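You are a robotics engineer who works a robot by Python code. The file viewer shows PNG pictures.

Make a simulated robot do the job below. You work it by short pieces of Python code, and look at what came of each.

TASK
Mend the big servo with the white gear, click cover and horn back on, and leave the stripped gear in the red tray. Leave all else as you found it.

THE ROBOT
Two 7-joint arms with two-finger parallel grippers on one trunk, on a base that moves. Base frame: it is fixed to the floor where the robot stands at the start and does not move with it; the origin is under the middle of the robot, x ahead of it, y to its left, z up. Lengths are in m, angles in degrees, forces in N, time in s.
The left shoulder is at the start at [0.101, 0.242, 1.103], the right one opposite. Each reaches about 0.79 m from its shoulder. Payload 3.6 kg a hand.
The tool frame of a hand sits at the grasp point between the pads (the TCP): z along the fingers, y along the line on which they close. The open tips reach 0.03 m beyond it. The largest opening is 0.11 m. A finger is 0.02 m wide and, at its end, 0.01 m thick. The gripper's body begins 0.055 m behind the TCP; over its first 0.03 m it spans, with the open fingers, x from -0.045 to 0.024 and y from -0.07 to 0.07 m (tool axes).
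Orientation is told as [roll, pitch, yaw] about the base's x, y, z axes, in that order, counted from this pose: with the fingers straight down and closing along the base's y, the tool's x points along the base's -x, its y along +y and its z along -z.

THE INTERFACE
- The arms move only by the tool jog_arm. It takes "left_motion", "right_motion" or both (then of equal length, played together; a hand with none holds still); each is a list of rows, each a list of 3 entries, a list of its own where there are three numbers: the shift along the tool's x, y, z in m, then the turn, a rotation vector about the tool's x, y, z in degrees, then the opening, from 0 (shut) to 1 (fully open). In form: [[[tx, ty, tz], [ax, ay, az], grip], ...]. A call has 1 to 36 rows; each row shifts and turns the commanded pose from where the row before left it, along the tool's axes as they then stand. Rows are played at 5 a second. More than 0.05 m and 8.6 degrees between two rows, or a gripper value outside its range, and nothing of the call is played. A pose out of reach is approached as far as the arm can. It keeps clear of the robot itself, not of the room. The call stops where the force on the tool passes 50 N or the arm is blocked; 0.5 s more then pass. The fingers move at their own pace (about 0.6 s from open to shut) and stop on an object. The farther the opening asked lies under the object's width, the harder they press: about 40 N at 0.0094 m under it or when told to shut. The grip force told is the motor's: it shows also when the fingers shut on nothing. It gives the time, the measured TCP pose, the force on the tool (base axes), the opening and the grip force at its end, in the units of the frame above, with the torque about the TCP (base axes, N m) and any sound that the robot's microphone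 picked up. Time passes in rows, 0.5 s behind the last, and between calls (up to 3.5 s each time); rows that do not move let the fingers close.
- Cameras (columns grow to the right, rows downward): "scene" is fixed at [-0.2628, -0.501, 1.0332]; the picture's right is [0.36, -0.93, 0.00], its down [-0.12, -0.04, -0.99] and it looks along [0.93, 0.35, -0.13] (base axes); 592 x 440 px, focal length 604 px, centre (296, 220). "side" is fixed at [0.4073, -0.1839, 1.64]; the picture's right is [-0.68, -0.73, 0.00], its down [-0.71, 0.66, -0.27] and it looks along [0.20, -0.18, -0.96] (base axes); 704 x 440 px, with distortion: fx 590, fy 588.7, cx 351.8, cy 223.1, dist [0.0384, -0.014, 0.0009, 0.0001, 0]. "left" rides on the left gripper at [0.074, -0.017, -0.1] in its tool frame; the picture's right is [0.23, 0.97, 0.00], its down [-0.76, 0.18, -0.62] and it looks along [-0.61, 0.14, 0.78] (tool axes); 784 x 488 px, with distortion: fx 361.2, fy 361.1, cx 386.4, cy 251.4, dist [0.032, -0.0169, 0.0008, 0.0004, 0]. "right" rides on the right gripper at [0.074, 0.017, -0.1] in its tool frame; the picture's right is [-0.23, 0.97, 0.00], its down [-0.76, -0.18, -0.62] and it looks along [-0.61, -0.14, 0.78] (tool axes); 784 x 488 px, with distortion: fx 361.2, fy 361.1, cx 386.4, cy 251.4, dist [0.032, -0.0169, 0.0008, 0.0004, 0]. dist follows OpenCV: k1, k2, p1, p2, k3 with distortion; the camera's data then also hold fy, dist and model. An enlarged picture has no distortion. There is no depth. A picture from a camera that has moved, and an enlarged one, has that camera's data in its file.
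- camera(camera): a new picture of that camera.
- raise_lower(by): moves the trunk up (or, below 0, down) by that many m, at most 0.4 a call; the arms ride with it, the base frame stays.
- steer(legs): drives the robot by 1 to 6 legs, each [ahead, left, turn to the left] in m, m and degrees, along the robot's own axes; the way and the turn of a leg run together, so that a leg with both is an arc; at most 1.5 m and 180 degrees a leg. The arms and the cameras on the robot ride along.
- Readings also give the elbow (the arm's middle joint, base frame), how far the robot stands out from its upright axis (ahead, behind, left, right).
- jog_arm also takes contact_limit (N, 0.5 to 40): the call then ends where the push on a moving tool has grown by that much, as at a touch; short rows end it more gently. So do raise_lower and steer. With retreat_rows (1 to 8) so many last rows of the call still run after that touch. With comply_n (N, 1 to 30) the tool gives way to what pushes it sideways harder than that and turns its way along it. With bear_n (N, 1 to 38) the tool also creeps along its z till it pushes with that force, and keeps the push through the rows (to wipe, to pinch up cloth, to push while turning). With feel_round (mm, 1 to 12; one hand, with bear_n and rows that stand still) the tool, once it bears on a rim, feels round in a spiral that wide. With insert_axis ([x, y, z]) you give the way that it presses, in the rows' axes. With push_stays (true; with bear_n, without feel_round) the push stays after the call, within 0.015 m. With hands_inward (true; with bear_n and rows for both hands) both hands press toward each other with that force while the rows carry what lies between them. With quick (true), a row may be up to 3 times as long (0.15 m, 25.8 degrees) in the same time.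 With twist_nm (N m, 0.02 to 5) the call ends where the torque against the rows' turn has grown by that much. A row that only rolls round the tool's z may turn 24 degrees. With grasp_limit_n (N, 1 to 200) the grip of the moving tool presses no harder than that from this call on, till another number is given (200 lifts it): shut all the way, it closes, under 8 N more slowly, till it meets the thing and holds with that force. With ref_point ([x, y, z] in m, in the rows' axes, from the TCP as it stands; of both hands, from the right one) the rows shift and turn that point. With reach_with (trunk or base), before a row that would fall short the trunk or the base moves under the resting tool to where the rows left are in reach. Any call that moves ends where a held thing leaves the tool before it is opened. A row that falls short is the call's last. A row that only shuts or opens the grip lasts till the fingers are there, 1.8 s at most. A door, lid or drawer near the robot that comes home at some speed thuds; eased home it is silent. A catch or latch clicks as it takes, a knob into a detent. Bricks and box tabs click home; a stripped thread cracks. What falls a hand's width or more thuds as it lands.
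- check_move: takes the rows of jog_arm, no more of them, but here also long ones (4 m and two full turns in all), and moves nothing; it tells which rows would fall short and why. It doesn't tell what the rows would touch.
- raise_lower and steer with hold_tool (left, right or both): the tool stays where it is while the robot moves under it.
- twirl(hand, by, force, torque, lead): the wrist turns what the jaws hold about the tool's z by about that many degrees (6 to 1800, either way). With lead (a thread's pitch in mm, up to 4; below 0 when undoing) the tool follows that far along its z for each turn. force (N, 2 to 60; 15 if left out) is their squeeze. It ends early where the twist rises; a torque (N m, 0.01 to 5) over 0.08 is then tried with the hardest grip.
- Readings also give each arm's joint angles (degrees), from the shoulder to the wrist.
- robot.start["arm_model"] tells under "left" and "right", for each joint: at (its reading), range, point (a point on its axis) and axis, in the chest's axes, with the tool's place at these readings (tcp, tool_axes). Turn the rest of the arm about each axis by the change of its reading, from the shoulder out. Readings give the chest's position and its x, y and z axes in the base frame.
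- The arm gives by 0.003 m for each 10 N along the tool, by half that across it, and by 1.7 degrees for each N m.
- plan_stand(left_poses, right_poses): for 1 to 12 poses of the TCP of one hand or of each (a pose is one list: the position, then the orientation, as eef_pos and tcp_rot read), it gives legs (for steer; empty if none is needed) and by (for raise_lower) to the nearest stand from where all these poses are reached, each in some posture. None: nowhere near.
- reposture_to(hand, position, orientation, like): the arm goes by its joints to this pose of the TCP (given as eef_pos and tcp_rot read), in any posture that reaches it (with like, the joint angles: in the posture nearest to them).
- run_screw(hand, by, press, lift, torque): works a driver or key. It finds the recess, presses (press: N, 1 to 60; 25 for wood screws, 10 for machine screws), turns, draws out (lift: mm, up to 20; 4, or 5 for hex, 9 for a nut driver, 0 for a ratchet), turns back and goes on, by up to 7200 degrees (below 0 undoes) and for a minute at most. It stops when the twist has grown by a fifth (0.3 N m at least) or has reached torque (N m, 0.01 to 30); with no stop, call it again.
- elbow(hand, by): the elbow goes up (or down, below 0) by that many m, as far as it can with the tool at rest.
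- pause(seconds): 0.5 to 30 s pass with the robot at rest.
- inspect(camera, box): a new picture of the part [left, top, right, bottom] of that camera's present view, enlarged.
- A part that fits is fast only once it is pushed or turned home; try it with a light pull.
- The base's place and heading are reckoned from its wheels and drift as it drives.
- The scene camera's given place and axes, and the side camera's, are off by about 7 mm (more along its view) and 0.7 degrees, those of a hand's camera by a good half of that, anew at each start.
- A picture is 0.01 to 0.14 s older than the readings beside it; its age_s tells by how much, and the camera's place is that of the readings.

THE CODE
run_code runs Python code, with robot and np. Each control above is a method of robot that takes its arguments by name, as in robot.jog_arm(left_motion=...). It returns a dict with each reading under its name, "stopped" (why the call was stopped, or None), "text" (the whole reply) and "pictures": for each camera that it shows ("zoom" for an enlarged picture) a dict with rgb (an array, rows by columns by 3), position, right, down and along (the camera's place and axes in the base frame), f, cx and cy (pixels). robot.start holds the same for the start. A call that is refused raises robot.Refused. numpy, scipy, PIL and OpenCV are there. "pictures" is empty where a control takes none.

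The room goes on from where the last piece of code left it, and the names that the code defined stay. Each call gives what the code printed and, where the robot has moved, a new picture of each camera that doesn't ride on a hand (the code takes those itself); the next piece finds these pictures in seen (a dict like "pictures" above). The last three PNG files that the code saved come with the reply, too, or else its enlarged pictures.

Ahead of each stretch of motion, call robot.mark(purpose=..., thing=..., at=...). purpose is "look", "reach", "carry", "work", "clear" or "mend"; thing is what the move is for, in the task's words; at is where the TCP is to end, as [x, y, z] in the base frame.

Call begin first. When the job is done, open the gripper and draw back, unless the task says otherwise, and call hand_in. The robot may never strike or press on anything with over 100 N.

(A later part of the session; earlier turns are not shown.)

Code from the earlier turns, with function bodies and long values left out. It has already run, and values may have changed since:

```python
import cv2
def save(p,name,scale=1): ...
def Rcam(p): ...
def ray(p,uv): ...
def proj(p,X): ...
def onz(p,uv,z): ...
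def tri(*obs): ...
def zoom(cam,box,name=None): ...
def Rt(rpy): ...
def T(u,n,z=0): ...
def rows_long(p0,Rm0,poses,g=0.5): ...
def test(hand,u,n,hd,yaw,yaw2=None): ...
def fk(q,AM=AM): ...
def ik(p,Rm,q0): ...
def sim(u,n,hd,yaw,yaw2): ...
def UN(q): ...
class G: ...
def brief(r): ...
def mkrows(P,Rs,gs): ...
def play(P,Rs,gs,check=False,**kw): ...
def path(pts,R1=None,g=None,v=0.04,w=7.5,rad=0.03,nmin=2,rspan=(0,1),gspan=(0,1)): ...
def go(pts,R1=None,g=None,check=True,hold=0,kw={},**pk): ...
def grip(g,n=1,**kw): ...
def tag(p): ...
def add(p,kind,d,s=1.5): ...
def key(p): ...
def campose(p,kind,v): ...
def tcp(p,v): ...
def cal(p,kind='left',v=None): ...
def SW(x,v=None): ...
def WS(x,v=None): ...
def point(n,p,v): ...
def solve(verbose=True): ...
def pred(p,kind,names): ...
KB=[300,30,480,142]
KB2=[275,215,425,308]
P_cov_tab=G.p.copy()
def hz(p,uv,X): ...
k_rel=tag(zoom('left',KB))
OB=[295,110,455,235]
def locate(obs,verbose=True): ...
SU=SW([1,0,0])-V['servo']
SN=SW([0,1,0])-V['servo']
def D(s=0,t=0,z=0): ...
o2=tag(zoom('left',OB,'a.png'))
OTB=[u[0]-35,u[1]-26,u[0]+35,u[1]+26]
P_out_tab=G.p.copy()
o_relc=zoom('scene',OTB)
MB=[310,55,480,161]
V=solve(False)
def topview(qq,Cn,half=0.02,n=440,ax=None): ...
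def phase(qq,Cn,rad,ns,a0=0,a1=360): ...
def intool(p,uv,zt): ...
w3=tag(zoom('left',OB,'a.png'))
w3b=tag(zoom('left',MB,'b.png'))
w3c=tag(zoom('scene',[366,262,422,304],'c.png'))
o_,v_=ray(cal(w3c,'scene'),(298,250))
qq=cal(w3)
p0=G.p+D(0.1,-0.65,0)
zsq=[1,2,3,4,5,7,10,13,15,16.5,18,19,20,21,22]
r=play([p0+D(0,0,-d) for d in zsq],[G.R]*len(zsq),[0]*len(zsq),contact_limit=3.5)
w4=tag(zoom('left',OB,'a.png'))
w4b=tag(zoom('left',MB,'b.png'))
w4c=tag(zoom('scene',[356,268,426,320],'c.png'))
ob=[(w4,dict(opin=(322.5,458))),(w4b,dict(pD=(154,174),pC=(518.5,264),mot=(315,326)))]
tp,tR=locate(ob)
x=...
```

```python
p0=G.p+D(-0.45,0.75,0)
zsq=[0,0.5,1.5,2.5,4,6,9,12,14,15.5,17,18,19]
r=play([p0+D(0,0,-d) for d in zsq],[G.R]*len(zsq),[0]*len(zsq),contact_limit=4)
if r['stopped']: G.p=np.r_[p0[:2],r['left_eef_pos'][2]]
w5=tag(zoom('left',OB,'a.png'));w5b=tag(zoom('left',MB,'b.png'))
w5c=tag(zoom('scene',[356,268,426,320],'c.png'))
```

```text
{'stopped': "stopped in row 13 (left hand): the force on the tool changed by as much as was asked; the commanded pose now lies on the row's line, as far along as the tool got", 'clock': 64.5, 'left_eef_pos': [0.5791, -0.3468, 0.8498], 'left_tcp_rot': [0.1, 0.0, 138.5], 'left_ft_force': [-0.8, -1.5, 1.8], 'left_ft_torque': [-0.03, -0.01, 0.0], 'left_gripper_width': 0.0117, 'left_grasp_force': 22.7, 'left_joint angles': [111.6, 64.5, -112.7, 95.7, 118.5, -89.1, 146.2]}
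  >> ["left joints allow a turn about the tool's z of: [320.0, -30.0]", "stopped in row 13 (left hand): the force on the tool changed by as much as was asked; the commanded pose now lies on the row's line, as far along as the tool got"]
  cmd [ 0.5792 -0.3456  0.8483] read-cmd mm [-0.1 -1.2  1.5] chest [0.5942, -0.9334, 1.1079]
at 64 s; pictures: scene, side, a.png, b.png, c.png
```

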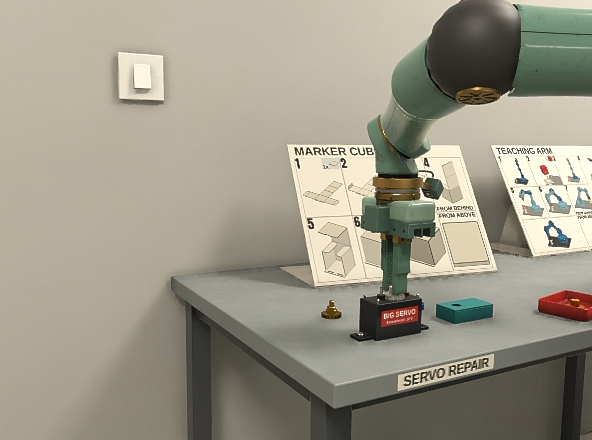

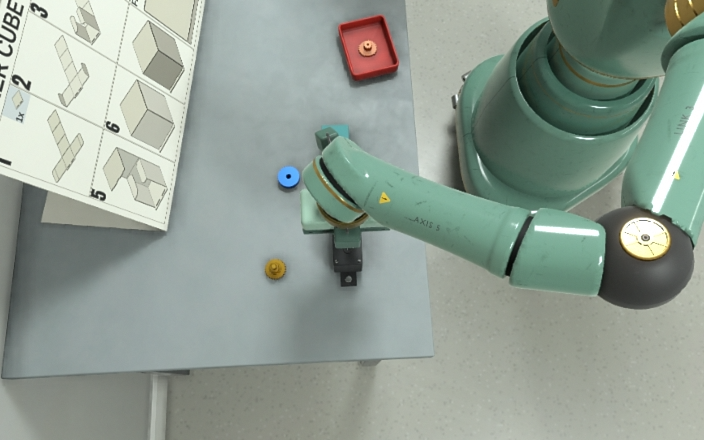

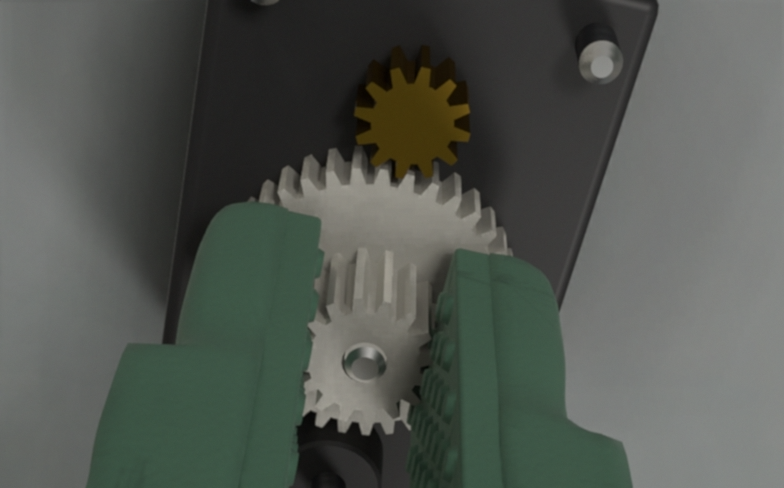

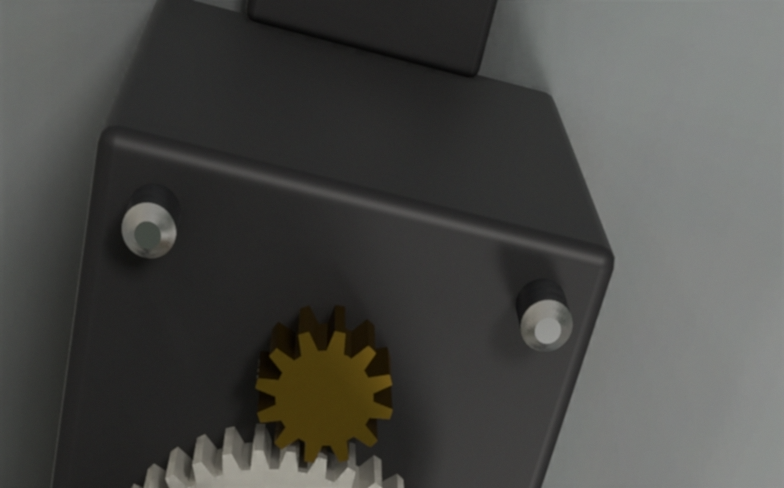

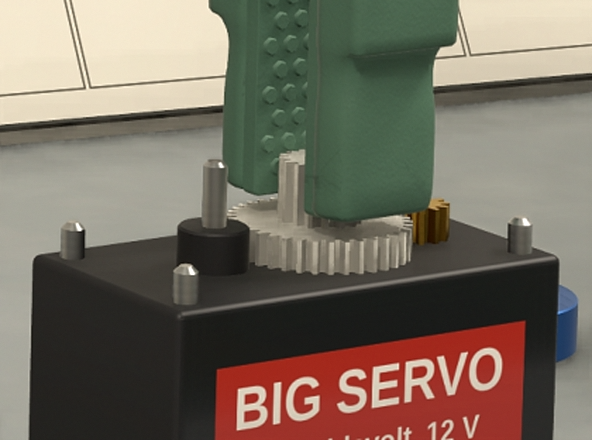

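```python
robot.mark(purpose='clear',thing='white gear',at=[float(G.p[0]),float(G.p[1]),0.88])
r=grip(0.25)
w6=tag(zoom('left',OB,'b.png'))
q=P_out_tab
robot.mark(purpose='reach',thing='brass output gear',at=[float(x) for x in q])
r=go([[G.p[0],G.p[1],0.882],[q[0],q[1]-0.001,0.882],[q[0],q[1]-0.001,0.8015]],Rt([0,0,140.8]),g=0.28,rad=0.03,v=0.03,rspan=(0.15,0.7))
o5=tag(zoom('left',OB,'a.png'))
o5c=zoom('scene',OTB)
save(np.hstack([o_relc['rgb'][:,120:470],o5c['rgb'][:,120:470]]),'c.png')
```

```text
{'stopped': None, 'clock': 65.0, 'left_eef_pos': [0.5799, -0.3469, 0.8503], 'left_tcp_rot': [0.2, 0.0, 138.5], 'left_ft_force': [1.2, -0.1, 0.0], 'left_ft_torque': [0.01, 0.03, -0.03], 'left_gripper_width': 0.0278, 'left_grasp_force': 0.1, 'left_joint angles': [111.6, 64.6, -112.7, 95.8, 118.4, -89.1, 146.2]}
  >> ["left joints allow a turn about the tool's z of: [320.0, -30.0]"]
  cmd [ 0.5792 -0.3456  0.8498] read-cmd mm [ 0.7 -1.3  0.5] chest [0.5942, -0.9332, 1.1079]
{'stopped': None, 'clock': 67.2, 'left_eef_pos': [0.6264, -0.2394, 0.8017], 'left_tcp_rot': [0.0, 0.0, 140.7], 'left_ft_force': [0.2, -0.4, -0.8], 'left_ft_torque': [-0.01, 0.01, -0.01], 'left_gripper_width': 0.0308, 'left_grasp_force': 0.0, 'left_joint angles': [97.8, 43.3, -105.5, 50.7, 124.4, -86.4, 123.7]}
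  >> ["left joints allow a turn about the tool's z of: [300.0, -50.0]"]
  cmd [ 0.6246 -0.2402  0.8015] read-cmd mm [1.8 0.8 0.2] chest [0.5944, -0.9331, 1.1079]
at 67 s; pictures: scene, side, b.png, a.png, c.png
```

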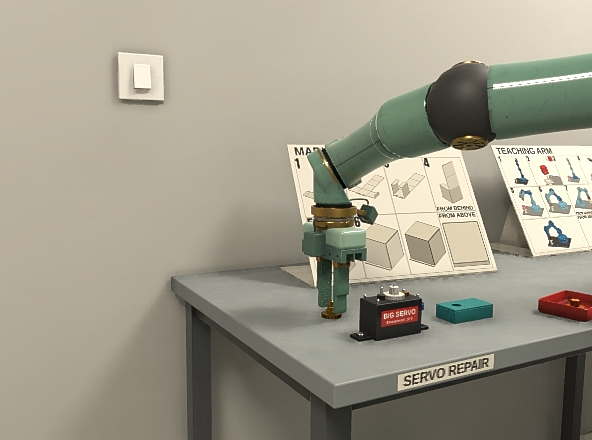

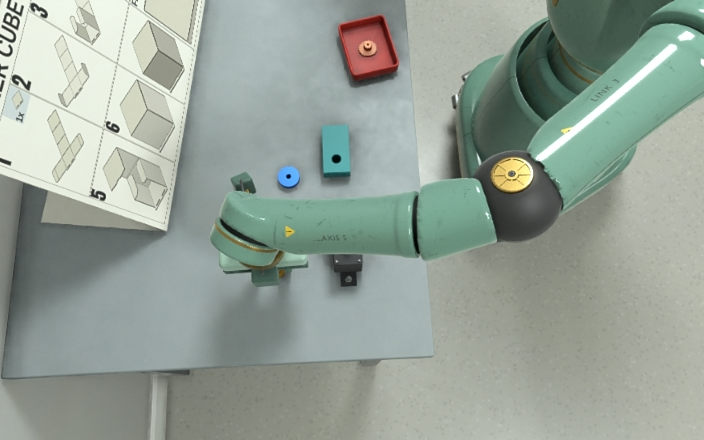

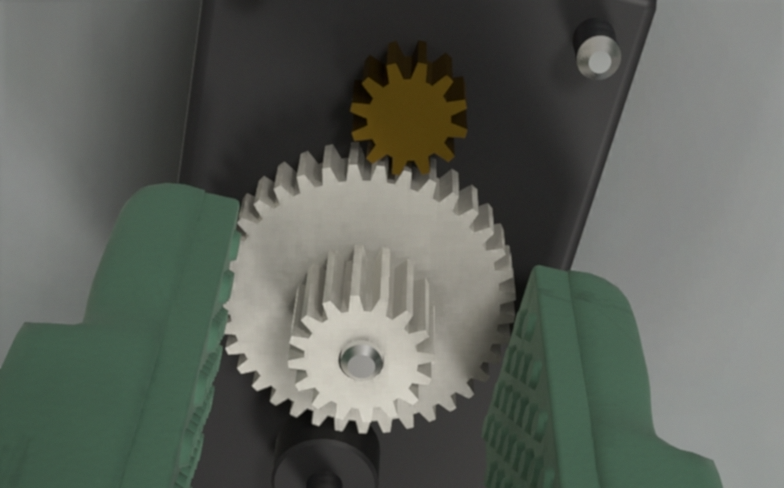

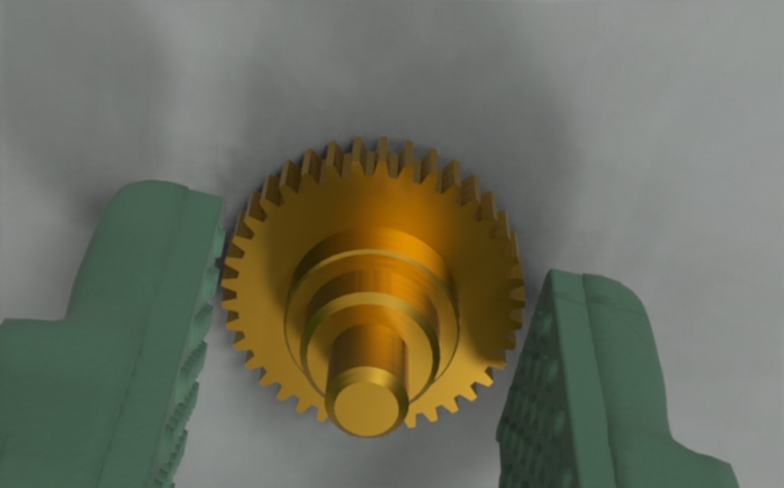

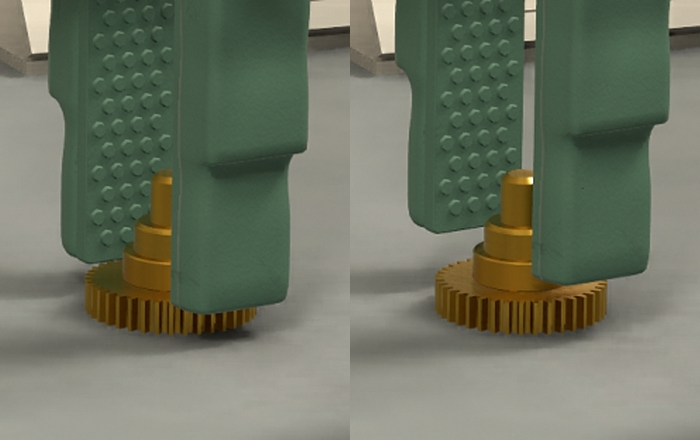

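```python
tp2,tR2=tcp(o2,V);zt0=tp2[2]-V['shaft'][2];print(zt0,intool(o2,(362,426),zt0))
x=intool(o5,(366,408),zt0+0.0053);print(x)
e=G.R@np.array([x[0],x[1],0.0048]);p1=G.p+e
r=play([G.p+e*0.6,p1,p1],[G.R]*3,[0.26,0.22,0.0],grasp_limit_n=25)
o6=tag(zoom('left',OB))
assert 0.016<r['left_gripper_width']<0.019
m=(V['opin']+V['shaft'])/2;t=m+D(0,0,0)
robot.mark(purpose='carry',thing='brass output gear: back onto its pin',at=[float(t[0]),float(t[1]),0.8555])
r=go([[G.p[0],G.p[1],0.885],[t[0],t[1],0.885],[t[0],t[1],0.869]],Rt([0,0,138.7]),rad=0.03,v=0.03,rspan=(0.15,0.7))
o7=tag(zoom('left',OB,'a.png'));o7b=tag(zoom('left',[315,8,485,125],'b.png'))
o7c=tag(zoom('scene',[356,262,412,304],'c.png'))
```

```text
0.0102302481648896 [ 0.0002 -0.      0.0102]
[-0.0013  0.0004  0.0155]
{'stopped': None, 'clock': 68.4, 'left_eef_pos': [0.6227, -0.2404, 0.7964], 'left_tcp_rot': [0.1, 0.1, 140.7], 'left_ft_force': [0.3, -0.8, 0.5], 'left_ft_torque': [0.02, -0.01, -0.03], 'left_gripper_width': 0.0171, 'left_grasp_force': 22.7, 'left_joint angles': [97.1, 43.1, -105.3, 50.0, 124.3, -86.0, 123.0]}
  >> ["left joints allow a turn about the tool's z of: [300.0, -50.0]"]
  cmd [ 0.6234 -0.2397  0.7967] read-cmd mm [-0.7 -0.7 -0.3] chest [0.5943, -0.933, 1.1079]
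{'stopped': None, 'clock': 70.7, 'left_eef_pos': [0.5635, -0.3317, 0.8714], 'left_tcp_rot': [0.3, 0.0, 138.7], 'left_ft_force': [-0.1, -0.8, 0.3], 'left_ft_torque': [-0.02, -0.02, 0.0], 'left_gripper_width': 0.0171, 'left_grasp_force': 22.9, 'left_joint angles': [112.2, 67.0, -109.7, 94.2, 121.2, -94.2, 144.6]}
  >> ["left joints allow a turn about the tool's z of: [320.0, -30.0]"]
  cmd [ 0.562  -0.3307  0.869 ] read-cmd mm [ 1.5 -1.   2.4] chest [0.5941, -0.9332, 1.1081]
at 71 s; pictures: scene, side, a.png, b.png, c.png
```

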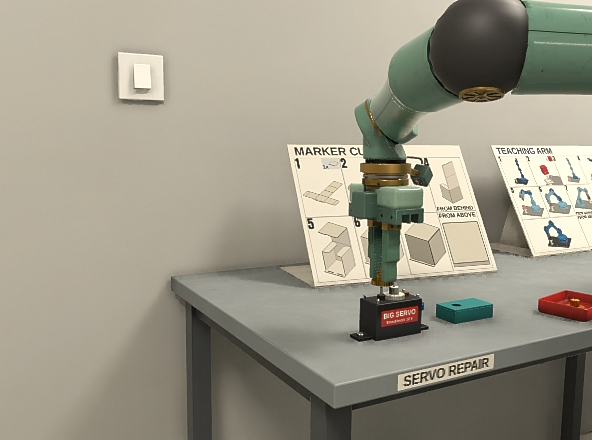

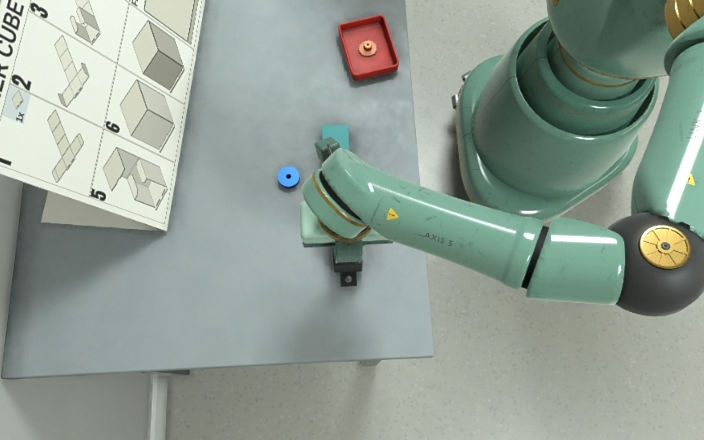

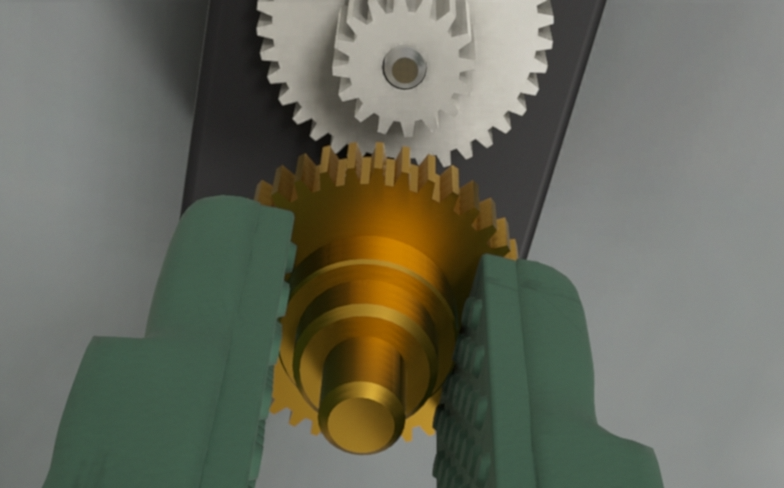

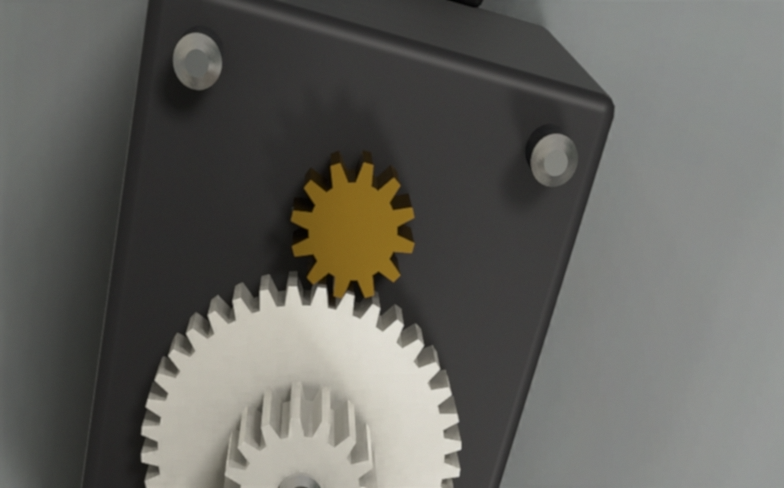

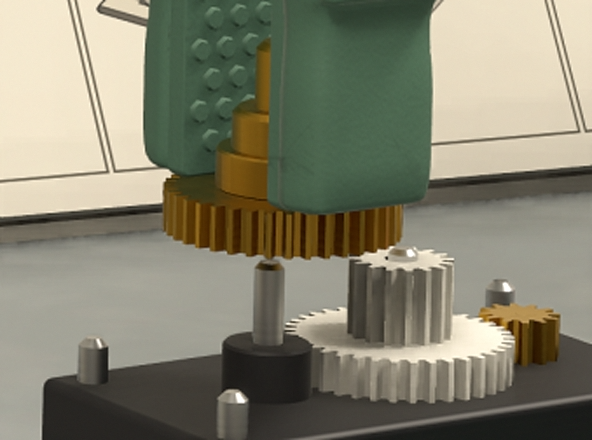

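```python
ob=[(o7,dict(mid=(404.5,70))),(o7b,dict(pD=(196,62),pC=(556,163),mot=(353,231)))]
tp,tR=locate(ob)
for p,d in ob: add(p,'left',d)
xo=intool(o7,(362,425),0.0105);hb=tp+tR@(xo+[0,0,0.0265]);e=(WS(hb)-WS(m))*1000;print(e,hb[2]-V['opin'][2],proj(cal(o7c,'scene'),hb))
p0=G.p+D(-e[0],-e[1],0)
r=play([p0+D(0,0,-0.8),p0+D(0,0,-1.8)],[G.R]*2,[0,0])
o8=tag(zoom('left',OB,'a.png'));o8b=tag(zoom('left',[315,8,485,125],'b.png'))
o8c=tag(zoom('scene',[356,262,412,304],'c.png'))
def track(pa,pb,d,h=26,srch=60):
    out={}
    for n,(u,v) in d.items():
        hh=70 if n=='mot' else h
        A=cv2.copyMakeBorder(pa['rgb'],150,150,150,150,cv2.BORDER_REPLICATE);B=cv2.copyMakeBorder(pb['rgb'],150,150,150,150,cv2.BORDER_REPLICATE)
        ui,vi=int(round(u))+150,int(round(v))+150
        M=cv2.matchTemplate(B[vi-hh-srch:vi+hh+srch+1,ui-hh-srch:ui+hh+srch+1],A[vi-hh:vi+hh+1,ui-hh:ui+hh+1],cv2.TM_CCOEFF_NORMED)
        j,i=np.unravel_index(M.argmax(),M.shape);j=min(max(j,1),2*srch-1);i=min(max(i,1),2*srch-1)
        sub=lambda a,b,c:(a-c)/(2*(a-2*b+c))
        out[n]=(round(float(u+i-srch+sub(*M[j,i-1:i+2])),1),round(float(v+j-srch+sub(*M[j-1:j+2,i])),1))
    print(out);return out
ob=[(o8,track(o7,o8,ob[0][1])),(o8b,track(o7b,o8b,ob[1][1]))]
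tp,tR=locate(ob);hb=tp+tR@(xo+[0,0,0.0265]);e=(WS(hb)-WS(m))*1000;print(e,hb[2]-V['opin'][2],proj(cal(o7c,'scene'),hb))
```

```text
tcp [ 0.562  -0.3324  0.8704] servo mm [-16.25  -1.39  36.71] tcp-cmd [ 0.04 -1.7   1.44] rot [ 0.01 -0.04  0.15] tip(servo mm) [-16.24  -1.38   6.71] res 0.7
[ 1.2581 -1.2048 -3.9329] 0.003492725790906648 [283.4807 236.3843]
{'stopped': None, 'clock': 71.3, 'left_eef_pos': [0.5605, -0.328, 0.869], 'left_tcp_rot': [0.4, -0.1, 138.7], 'left_ft_force': [0.6, 0.0, -0.2], 'left_ft_torque': [0.01, 0.02, 0.01], 'left_gripper_width': 0.0171, 'left_grasp_force': 23.7, 'left_joint angles': [111.7, 66.9, -109.6, 93.4, 121.0, -93.8, 143.6]}
  >> ["left joints allow a turn about the tool's z of: [320.0, -30.0]"]
  cmd [ 0.5618 -0.329   0.8672] read-cmd mm [-1.3  1.   1.8] chest [0.5943, -0.9331, 1.1081]
{'mid': (426.9, 54.1)}
{'pD': (218.8, 28.9), 'pC': (588.7, 133.6), 'mot': (378.6, 205.4)}
tcp [ 0.5608 -0.3292  0.8676] servo mm [-19.29   0.16  33.85] tcp-cmd [-1.08 -0.27  0.38] rot [ 0.01 -0.01  0.12] tip(servo mm) [-19.28   0.17   3.85] res 1.1
[-1.7906  0.3362 -6.7916] 0.0006340648045840558 [257.5781 257.1879]
at 71 s; pictures: scene, side, a.png, b.png, c.png
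```

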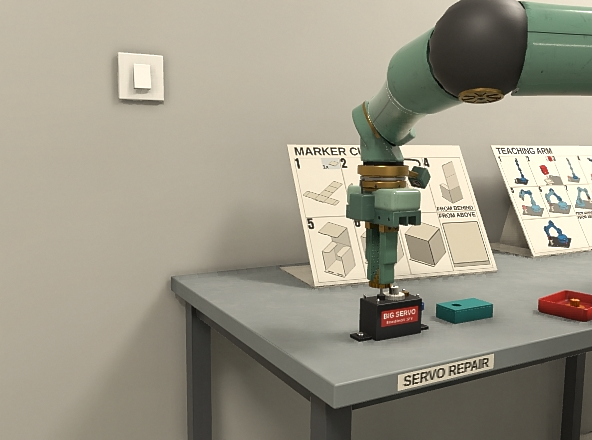

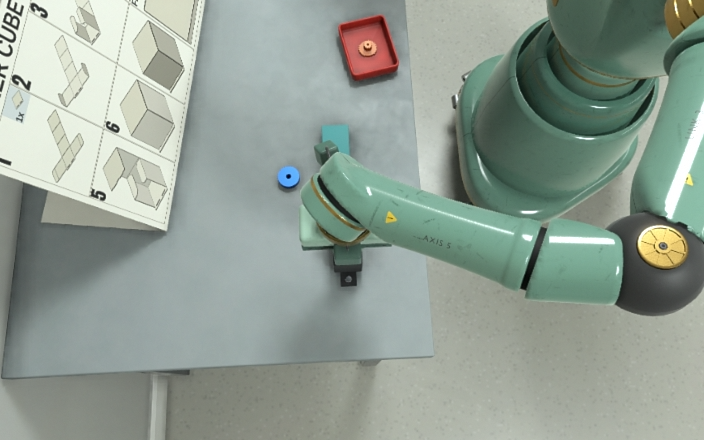

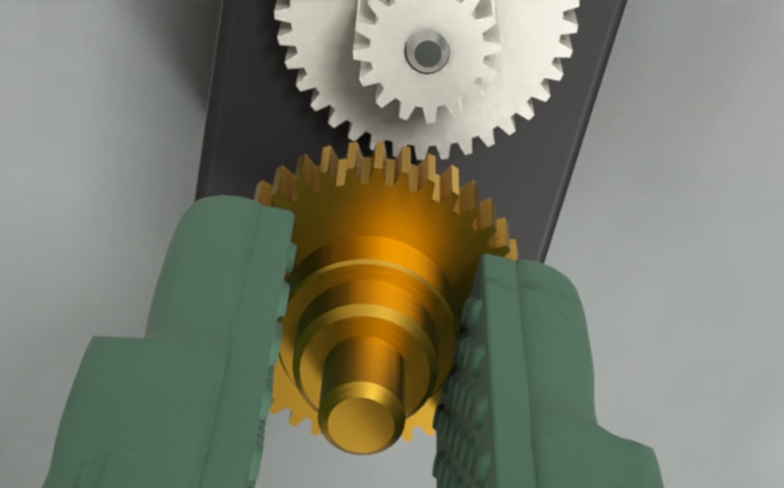

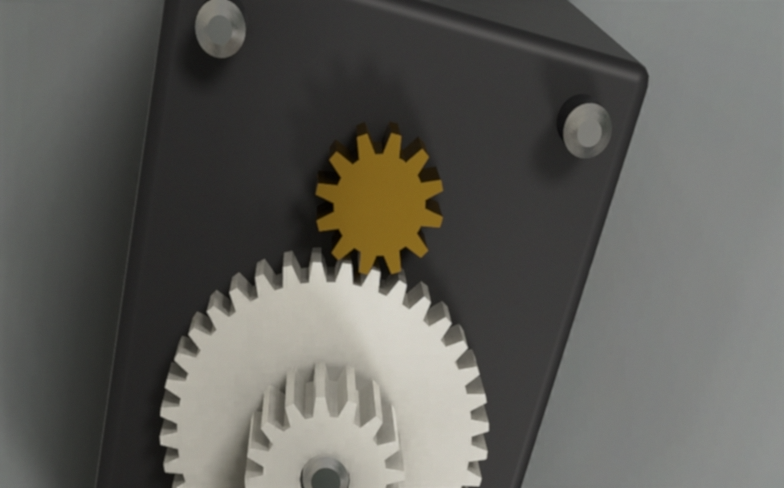

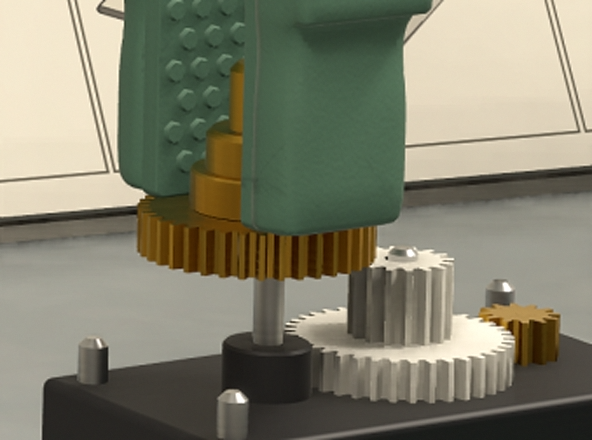

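```python
o9=tag(zoom('left',OB));o9b=tag(zoom('left',[315,8,485,125]))
ob=[(o9,track(o8,o9,ob[0][1])),(o9b,track(o8b,o9b,ob[1][1]))]
tp,tR=locate(ob);hb=tp+tR@(xo+[0,0,0.0265]);e=(WS(hb)-WS(m))*1000;print(e,o9['age_s'],o8['age_s'])
for p,Rm,rr in G.log:
    CPn=np.array(rr['chest position']);CAn=np.array(rr['chest axes']).T
    a,b,_=fk(rr['left_joint angles']);f_=CAn@a+CPn
    d=(np.array(rr['left_eef_pos'])-p)*1000;d2=(f_-p)*1000
    print(rr['clock'],bool(rr['stopped']),np.round([d@SU,d@SN,d[2]],1),np.round([d2@SU,d2@SN,d2[2]],1),rr['left_tcp_rot'],rr['robot x, y, heading'],CAn[:,0])
```

```text
{'mid': (426.9, 54.1)}
{'pD': (218.8, 28.9), 'pC': (588.7, 133.6), 'mot': (378.6, 205.4)}
tcp [ 0.5608 -0.3292  0.8676] servo mm [-19.29   0.16  33.85] tcp-cmd [-1.08 -0.27  0.38] rot [ 0.01 -0.01  0.12] tip(servo mm) [-19.28   0.17   3.85] res 1.1
[-1.7906  0.3362 -6.7916] 0.024 0.024
13.1 False [1.2 1.3 0.8] [2.  0.3 1.3] [0.3, 0.0, 138.1] [0.5442, -0.9975, 48.9] [ 0.6421  0.7323 -0.2269]
14.3 False [1.5 0.2 0.3] [ 1.  -0.3  1. ] [0.2, 0.1, 138.8] [0.5442, -0.9975, 48.9] [ 0.6421  0.7323 -0.227 ]
14.9 False [1.2 0.5 0.8] [0.8 0.5 2.3] [0.3, 0.1, 138.8] [0.5442, -0.9975, 48.9] [ 0.6421  0.7323 -0.227 ]
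16.7 False [ 0.1 -0.2 -0.1] [ 0.6 -0.4  1.5] [0.2, 0.1, 138.8] [0.5442, -0.9975, 48.9] [ 0.6421  0.7323 -0.2269]
18.8 False [-1.5  0.1  1.5] [-1.3  0.2  2.1] [0.2, 0.1, 138.8] [0.5442, -0.9975, 48.9] [ 0.6419  0.732  -0.2285]
20.8 True [-0.3  0.2  4.3] [ 0.6 -0.2  4.9] [0.3, 0.1, 138.8] [0.5442, -0.9975, 48.9] [ 0.6418  0.732  -0.2285]
21.4 False [-0.6  0.6 -0.9] [ 0.2 -1.6 -0.4] [0.3, 0.1, 138.8] [0.5442, -0.9975, 48.9] [ 0.6418  0.732  -0.2286]
24.0 False [ 0.1 -0.5 -0.1] [ 0.2 -1.2 -0.1] [0.1, -0.1, 138.8] [0.5442, -0.9975, 48.9] [ 0.6418  0.7321 -0.2284]
25.1 False [ 0.7 -0.5  0.2] [ 1.1 -1.3 -0.5] [0.2, -0.1, 138.8] [0.5441, -0.9975, 48.9] [ 0.6418  0.7321 -0.2282]
27.4 False [-0.  -0.4  1.2] [ 1.1 -1.9  0. ] [0.2, -0.1, 138.8] [0.5442, -0.9975, 48.9] [ 0.6419  0.732  -0.2284]
29.3 False [-0.1 -0.4 -0.3] [ 0.4 -1.5 -0.6] [0.2, -0.1, 138.8] [0.5442, -0.9975, 48.9] [ 0.6418  0.732  -0.2286]
31.1 True [ 1.4 -1.7  1.1] [ 1.4 -1.2  2. ] [0.2, -0.1, 138.8] [0.5442, -0.9975, 48.9] [ 0.6418  0.732  -0.2286]
31.7 False [ 0.  -0.4 -2.2] [ 0.8 -1.5 -1.2] [0.2, -0.1, 138.8] [0.5442, -0.9975, 48.9] [ 0.6418  0.732  -0.2286]
34.4 False [ 0.2  2.2 -0.5] [-0.4  0.6 -0.4] [0.4, 0.0, 138.6] [0.5442, -0.9975, 48.9] [ 0.6418  0.7321 -0.2283]
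35.6 False [0.3 0.7 0.3] [ 0.1  0.3 -0.5] [-0.1, 0.0, 138.6] [0.5442, -0.9975, 48.9] [ 0.6419  0.7319 -0.2286]
37.3 False [-0.1 -0.6 -1.4] [-0.1 -2.1 -1. ] [0.0, 0.1, 138.6] [0.5441, -0.9975, 48.9] [ 0.6418  0.732  -0.2286]
38.9 False [-1.  -2.2 -0.4] [-0.7 -1.8 -1.4] [0.0, 0.1, 138.6] [0.5442, -0.9975, 48.9] [ 0.6418  0.7319 -0.2292]
40.8 True [ 1.  -1.2  2.1] [ 0.5 -1.9  2.4] [0.0, 0.1, 138.6] [0.5442, -0.9975, 48.9] [ 0.6418  0.7319 -0.2291]
41.7 False [ 1.7 -1.3 -0.3] [ 0.4 -2.2 -0.6] [0.0, 0.1, 138.6] [0.5442, -0.9975, 48.9] [ 0.6418  0.7319 -0.229 ]
43.9 False [ 1.9 -1.2 -0.6] [ 1.2 -1.4  1.6] [0.0, 0.0, 138.6] [0.5442, -0.9975, 48.9] [ 0.6417  0.7319 -0.2294]
45.2 False [ 0.6 -0.4 -0. ] [ 0.6 -1.2  1.4] [0.3, 0.1, 139.1] [0.5441, -0.9975, 48.9] [ 0.6417  0.7319 -0.2292]
47.0 False [-0.2 -0.2 -1.3] [ 0.7 -0.8  0.8] [0.3, 0.0, 139.1] [0.5442, -0.9975, 48.9] [ 0.6417  0.7318 -0.2294]
50.1 False [ 0.7 -0.8 -0.4] [ 1.2 -1.1  1.5] [0.0, 0.1, 110.3] [0.5442, -0.9975, 48.9] [ 0.642   0.7321 -0.2277]
51.7 True [ 1.2 -0.   6.2] [ 1.6 -1.6  6.3] [0.1, 0.2, 110.3] [0.5442, -0.9975, 48.9] [ 0.6419  0.7322 -0.2277]
52.3 False [ 1.4 -2.6  0.1] [ 1.  -1.4  0.6] [0.1, 0.2, 110.3] [0.5442, -0.9975, 48.9] [ 0.6419  0.7322 -0.2277]
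54.6 False [0.  0.2 0.6] [-0.3 -0.3  1.2] [0.2, 0.1, 108.3] [0.5442, -0.9975, 48.9] [ 0.6419  0.7322 -0.2278]
56.0 False [ 0.9 -0.5  0.8] [ 1.1 -0.8  1.2] [0.2, 0.1, 108.3] [0.5442, -0.9975, 48.9] [ 0.6419  0.7322 -0.2277]
59.5 False [ 0.3  0.  -0.1] [1.  0.4 0.6] [0.1, -0.1, 138.5] [0.5442, -0.9975, 48.9] [ 0.6419  0.7322 -0.2277]
61.3 True [ 0.8 -0.8 18.8] [ 1.5 -0.1 19.7] [0.0, -0.1, 138.5] [0.5442, -0.9975, 48.9] [ 0.6419  0.7321 -0.2278]
64.5 True [ 0.7 -1.   1.5] [ 1.4 -0.1  2.8] [0.1, 0.0, 138.5] [0.5441, -0.9975, 48.9] [ 0.6419  0.7323 -0.2275]
65.0 False [ 1.4 -0.5  0.5] [ 0.9 -0.3  1.1] [0.2, 0.0, 138.5] [0.5442, -0.9975, 48.9] [ 0.642   0.7322 -0.2277]
67.2 False [0.8 1.8 0.2] [1.1 0.6 0.7] [0.0, 0.0, 140.7] [0.5442, -0.9975, 48.9] [ 0.6419  0.7321 -0.2278]
68.4 False [-0.  -1.  -0.3] [1.  0.4 0.4] [0.1, 0.1, 140.7] [0.5442, -0.9975, 48.9] [ 0.6419  0.7321 -0.2278]
70.7 False [1.8 0.2 2.4] [ 2.1 -1.1  2.1] [0.3, 0.0, 138.7] [0.5442, -0.9975, 48.9] [ 0.642   0.7322 -0.2274]
71.3 False [-1.6 -0.2  1.8] [ 0.5 -0.7  1.1] [0.4, -0.1, 138.7] [0.5442, -0.9975, 48.9] [ 0.642   0.7322 -0.2276]
at 71 s; pictures: 206_zoom.png, 207_zoom.png
```

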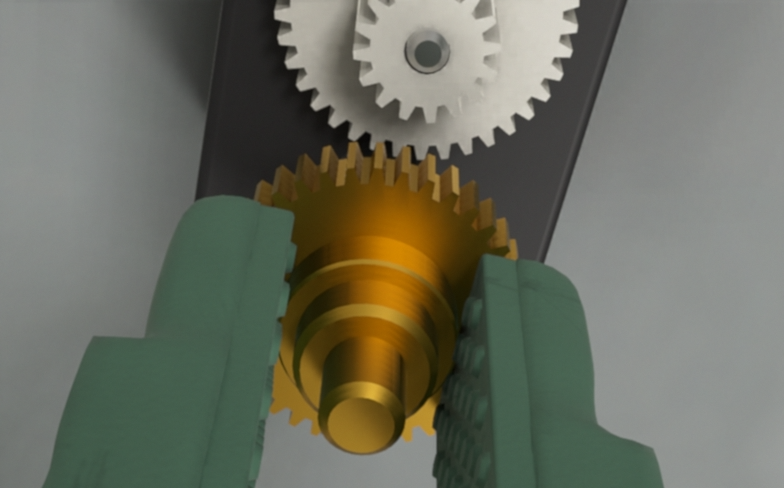

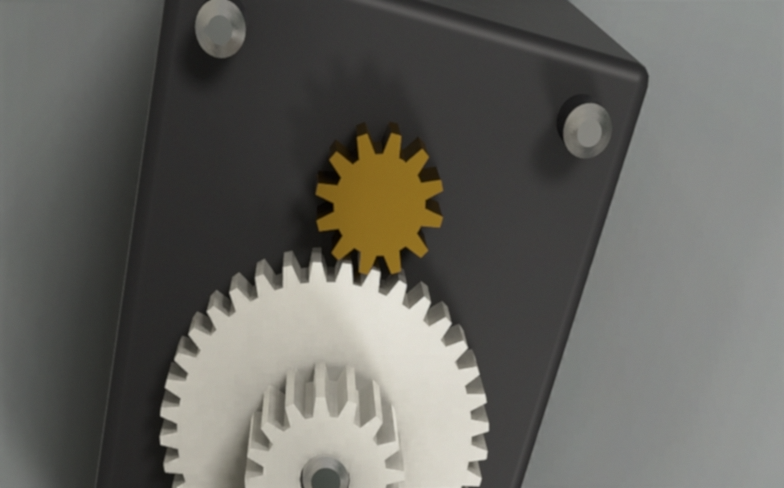

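```python
rr=robot.pause(seconds=1.0);brief(rr)
o10=tag(zoom('left',OB));o10b=tag(zoom('left',[315,8,485,125]))
ob=[(o10,track(o9,o10,ob[0][1])),(o10b,track(o9b,o10b,ob[1][1]))]
tp,tR=locate(ob);hb=tp+tR@(xo+[0,0,0.0265]);e=(WS(hb)-WS(m))*1000;print(e,hb[2]-V['opin'][2])
o10c=tag(zoom('scene',[356,262,412,304],'c.png'))
```

```text
{'stopped': None, 'clock': 72.3, 'left_eef_pos': [0.5605, -0.328, 0.8693], 'left_tcp_rot': [0.3, -0.1, 138.7], 'left_ft_force': [-1.2, 0.5, -0.3], 'left_ft_torque': [0.01, 0.02, -0.02], 'left_gripper_width': 0.0171, 'left_grasp_force': 22.6, 'left_joint angles': [111.7, 67.0, -109.6, 93.4, 121.0, -93.8, 143.7]}
  cmd [ 0.5618 -0.329   0.8672] read-cmd mm [-1.3  1.   2.1] chest [0.5942, -0.9331, 1.1081]
{'mid': (427.1, 52.7)}
{'pD': (219.5, 27.9), 'pC': (588.8, 132.9), 'mot': (378.9, 204.4)}
tcp [ 0.5607 -0.3292  0.8678] servo mm [-19.32   0.16  34.11] tcp-cmd [-1.1  -0.24  0.64] rot [ 0.02 -0.02  0.15] tip(servo mm) [-19.32   0.17   4.11] res 1.1
[-1.8273  0.3408 -6.5337] 0.000891915342272398
at 72 s; pictures: scene, side, c.png
```

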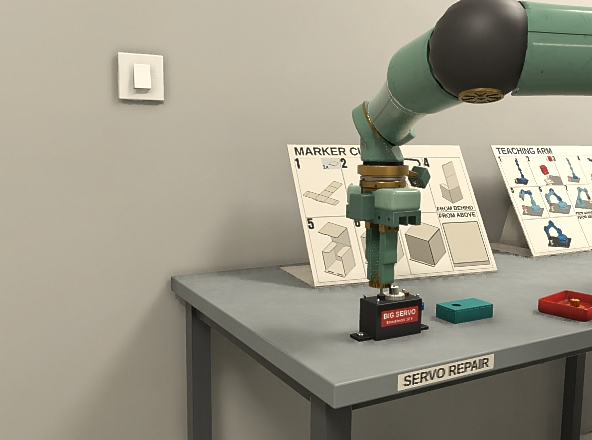

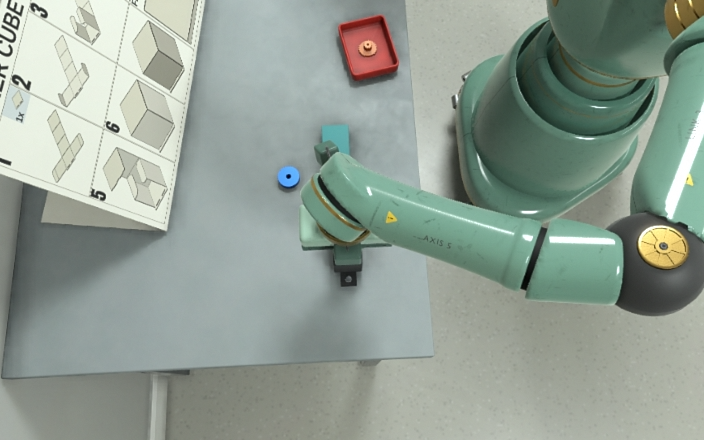

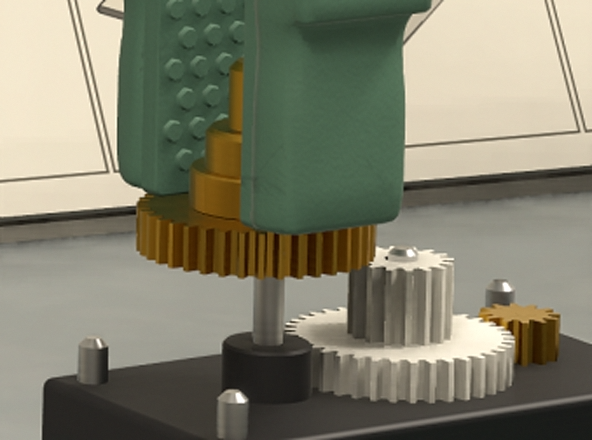

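```python
d=D(1.15,-0.15,-0.2)
r=play([G.p+d*f for f in (0.33,0.66,1)],[G.R]*3,[0]*3)
o11=tag(zoom('left',OB));o11b=tag(zoom('left',[315,8,485,125]))
ob=[(o11,track(o10,o11,ob[0][1])),(o11b,track(o10b,o11b,ob[1][1]))]
tp,tR=locate(ob);hb=tp+tR@(xo+[0,0,0.0265]);e=(WS(hb)-WS(m))*1000;print(e,hb[2]-V['opin'][2])
o11c=tag(zoom('scene',[356,262,412,304],'c.png'))
```

```text
{'stopped': None, 'clock': 73.0, 'left_eef_pos': [0.5628, -0.331, 0.8681], 'left_tcp_rot': [0.3, -0.1, 138.7], 'left_ft_force': [-0.4, 0.2, 0.3], 'left_ft_torque': [0.0, 0.0, 0.02], 'left_gripper_width': 0.0171, 'left_grasp_force': 23.3, 'left_joint angles': [111.8, 66.9, -109.6, 93.6, 121.0, -93.9, 143.9]}
  >> ["left joints allow a turn about the tool's z of: [320.0, -30.0]"]
  cmd [ 0.5626 -0.3298  0.867 ] read-cmd mm [ 0.2 -1.2  1.1] chest [0.5942, -0.9331, 1.1081]
{'mid': (424.6, 65.9)}
{'pD': (217.5, 47.9), 'pC': (583.8, 151.2), 'mot': (375.7, 221.5)}
tcp [ 0.5619 -0.3301  0.8681] servo mm [-17.91   0.24  34.42] tcp-cmd [-0.75 -0.24  1.15] rot [ 0.02 -0.03  0.14] tip(servo mm) [-17.91   0.26   4.42] res 1.0
[-0.4115  0.4278 -6.2209] 0.0012047606669787214
at 73 s; pictures: scene, side, c.png
```

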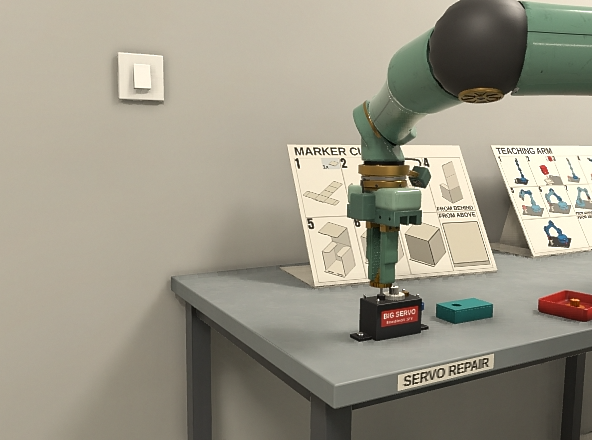

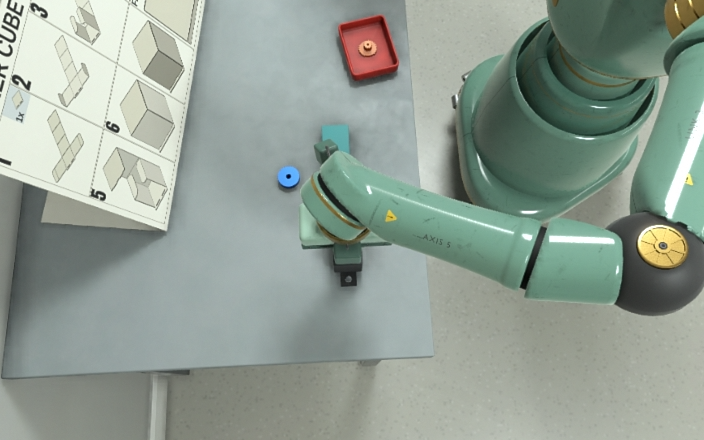

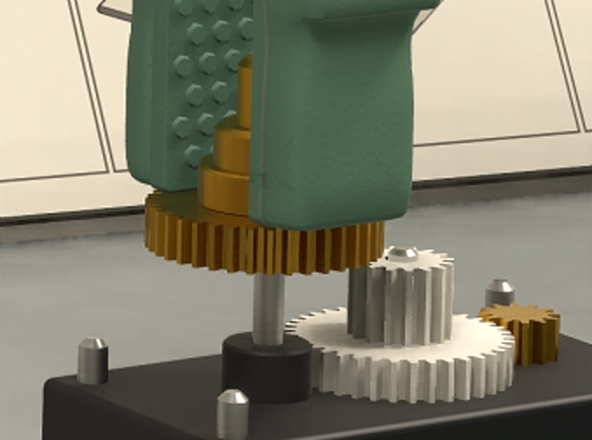

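```python
p0=G.p+D(0.25,-0.25,0)
zsq=[0.8,1.6,2.4,3.5,5,7,9,10.5,11.8,13,14]
r=play([p0+D(0,0,-d) for d in zsq],[G.R]*len(zsq),[0]*len(zsq),contact_limit=5)
if r['stopped']: G.p=np.r_[p0[:2],r['left_eef_pos'][2]]
o12=tag(zoom('left',OB,'a.png'))
o12c=tag(zoom('scene',[356,268,426,320],'c.png'))
```

```text
{'stopped': "stopped in row 11 (left hand): the force on the tool changed by as much as was asked; the commanded pose now lies on the row's line, as far along as the tool got", 'clock': 76.0, 'left_eef_pos': [0.5633, -0.3313, 0.8555], 'left_tcp_rot': [0.4, 0.1, 138.7], 'left_ft_force': [-1.5, -1.2, -1.4], 'left_ft_torque': [-0.04, 0.04, -0.04], 'left_gripper_width': 0.0171, 'left_grasp_force': 23.1, 'left_joint angles': [111.9, 66.2, -112.0, 93.2, 119.9, -90.9, 142.8]}
  >> ["left joints allow a turn about the tool's z of: [320.0, -30.0]", "stopped in row 11 (left hand): the force on the tool changed by as much as was asked; the commanded pose now lies on the row's line, as far along as the tool got"]
  cmd [ 0.5626 -0.3302  0.853 ] read-cmd mm [ 0.7 -1.1  2.5] chest [0.5932, -0.9326, 1.107]
at 76 s; pictures: scene, side, a.png, c.png
```

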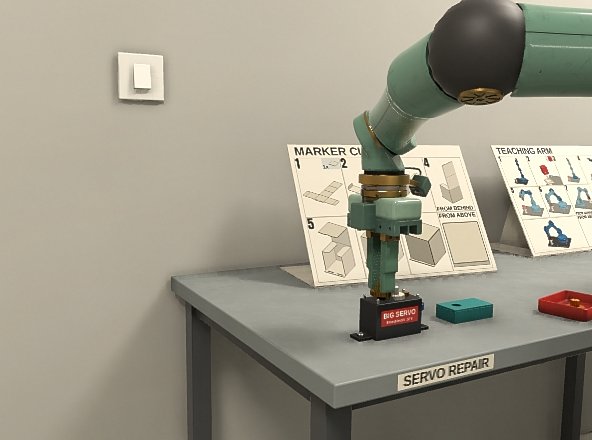

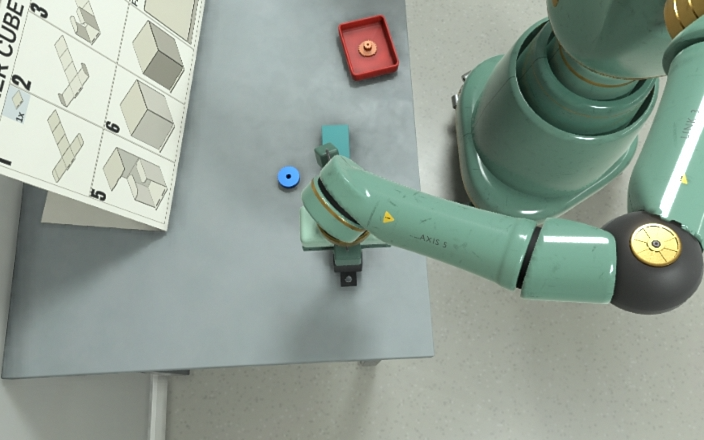

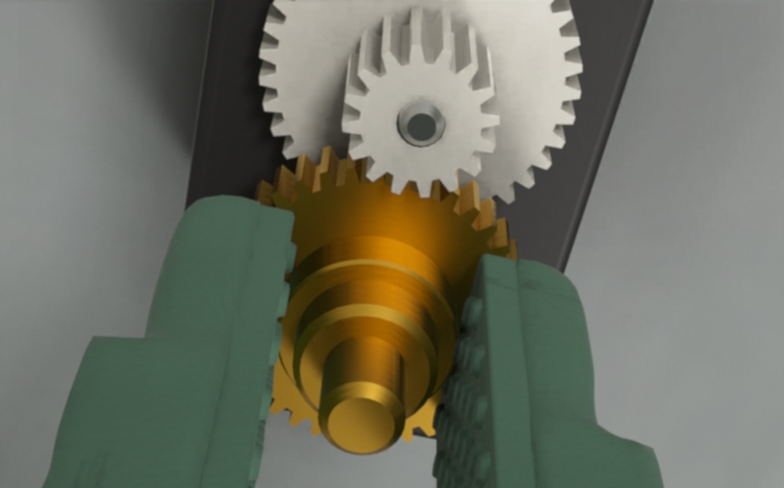

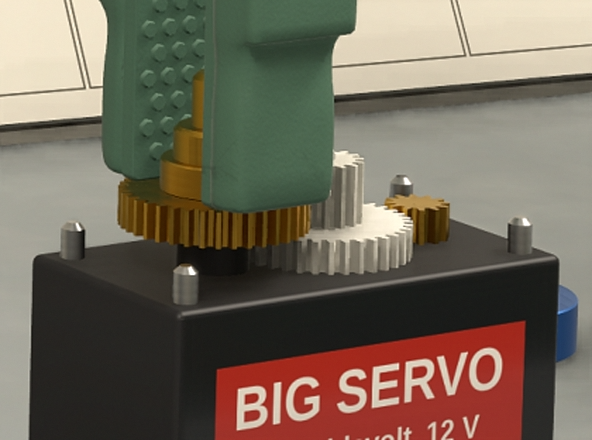

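```python
robot.mark(purpose='clear',thing='brass output gear',at=[float(G.p[0]),float(G.p[1]),0.888])
r=grip(0.28)
q=P_cov_tab
robot.mark(purpose='reach',thing='cover of the big servo',at=[float(x) for x in q])
r=go([[G.p[0],G.p[1],0.89],[q[0],q[1],0.885],[q[0],q[1],0.7925]],Rt([0,0,138.85]),g=0.54,rad=0.035,v=0.03,gspan=(0.15,0.6))
k1=tag(zoom('left',KB));k1b=tag(zoom('left',KB2))
save(np.vstack([k_rel['rgb'][130:],k1['rgb'][130:]]),'a.png')
s_in3=zoom('side',[312,205,382,275],'b.png')
c_in3=zoom('scene',[356,268,426,320],'c.png')
```

```text
{'stopped': None, 'clock': 76.8, 'left_eef_pos': [0.5642, -0.3305, 0.8557], 'left_tcp_rot': [0.0, 0.1, 138.7], 'left_ft_force': [0.0, -0.1, 0.1], 'left_ft_torque': [-0.02, -0.01, 0.03], 'left_gripper_width': 0.0311, 'left_grasp_force': 0.0, 'left_joint angles': [111.8, 66.4, -111.8, 93.4, 119.6, -90.4, 142.6]}
  >> ["left joints allow a turn about the tool's z of: [320.0, -30.0]"]
  cmd [ 0.5626 -0.3302  0.8555] read-cmd mm [ 1.6 -0.3  0.2] chest [0.5934, -0.9325, 1.107]
{'stopped': None, 'clock': 79.6, 'left_eef_pos': [0.6972, -0.4361, 0.7916], 'left_tcp_rot': [0.2, -0.3, 138.9], 'left_ft_force': [-0.5, -0.5, -0.8], 'left_ft_torque': [-0.01, -0.02, 0.0], 'left_gripper_width': 0.0593, 'left_grasp_force': 0.0, 'left_joint angles': [103.7, 45.0, -113.1, 97.6, 110.1, -80.1, 165.9]}
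  >> ["left joints allow a turn about the tool's z of: [340.0, -20.0]"]
  cmd [ 0.6981 -0.4361  0.7925] read-cmd mm [-0.9 -0.  -0.9] chest [0.5933, -0.9338, 1.1075]
at 80 s; pictures: scene, side, a.png, b.png, c.png
```

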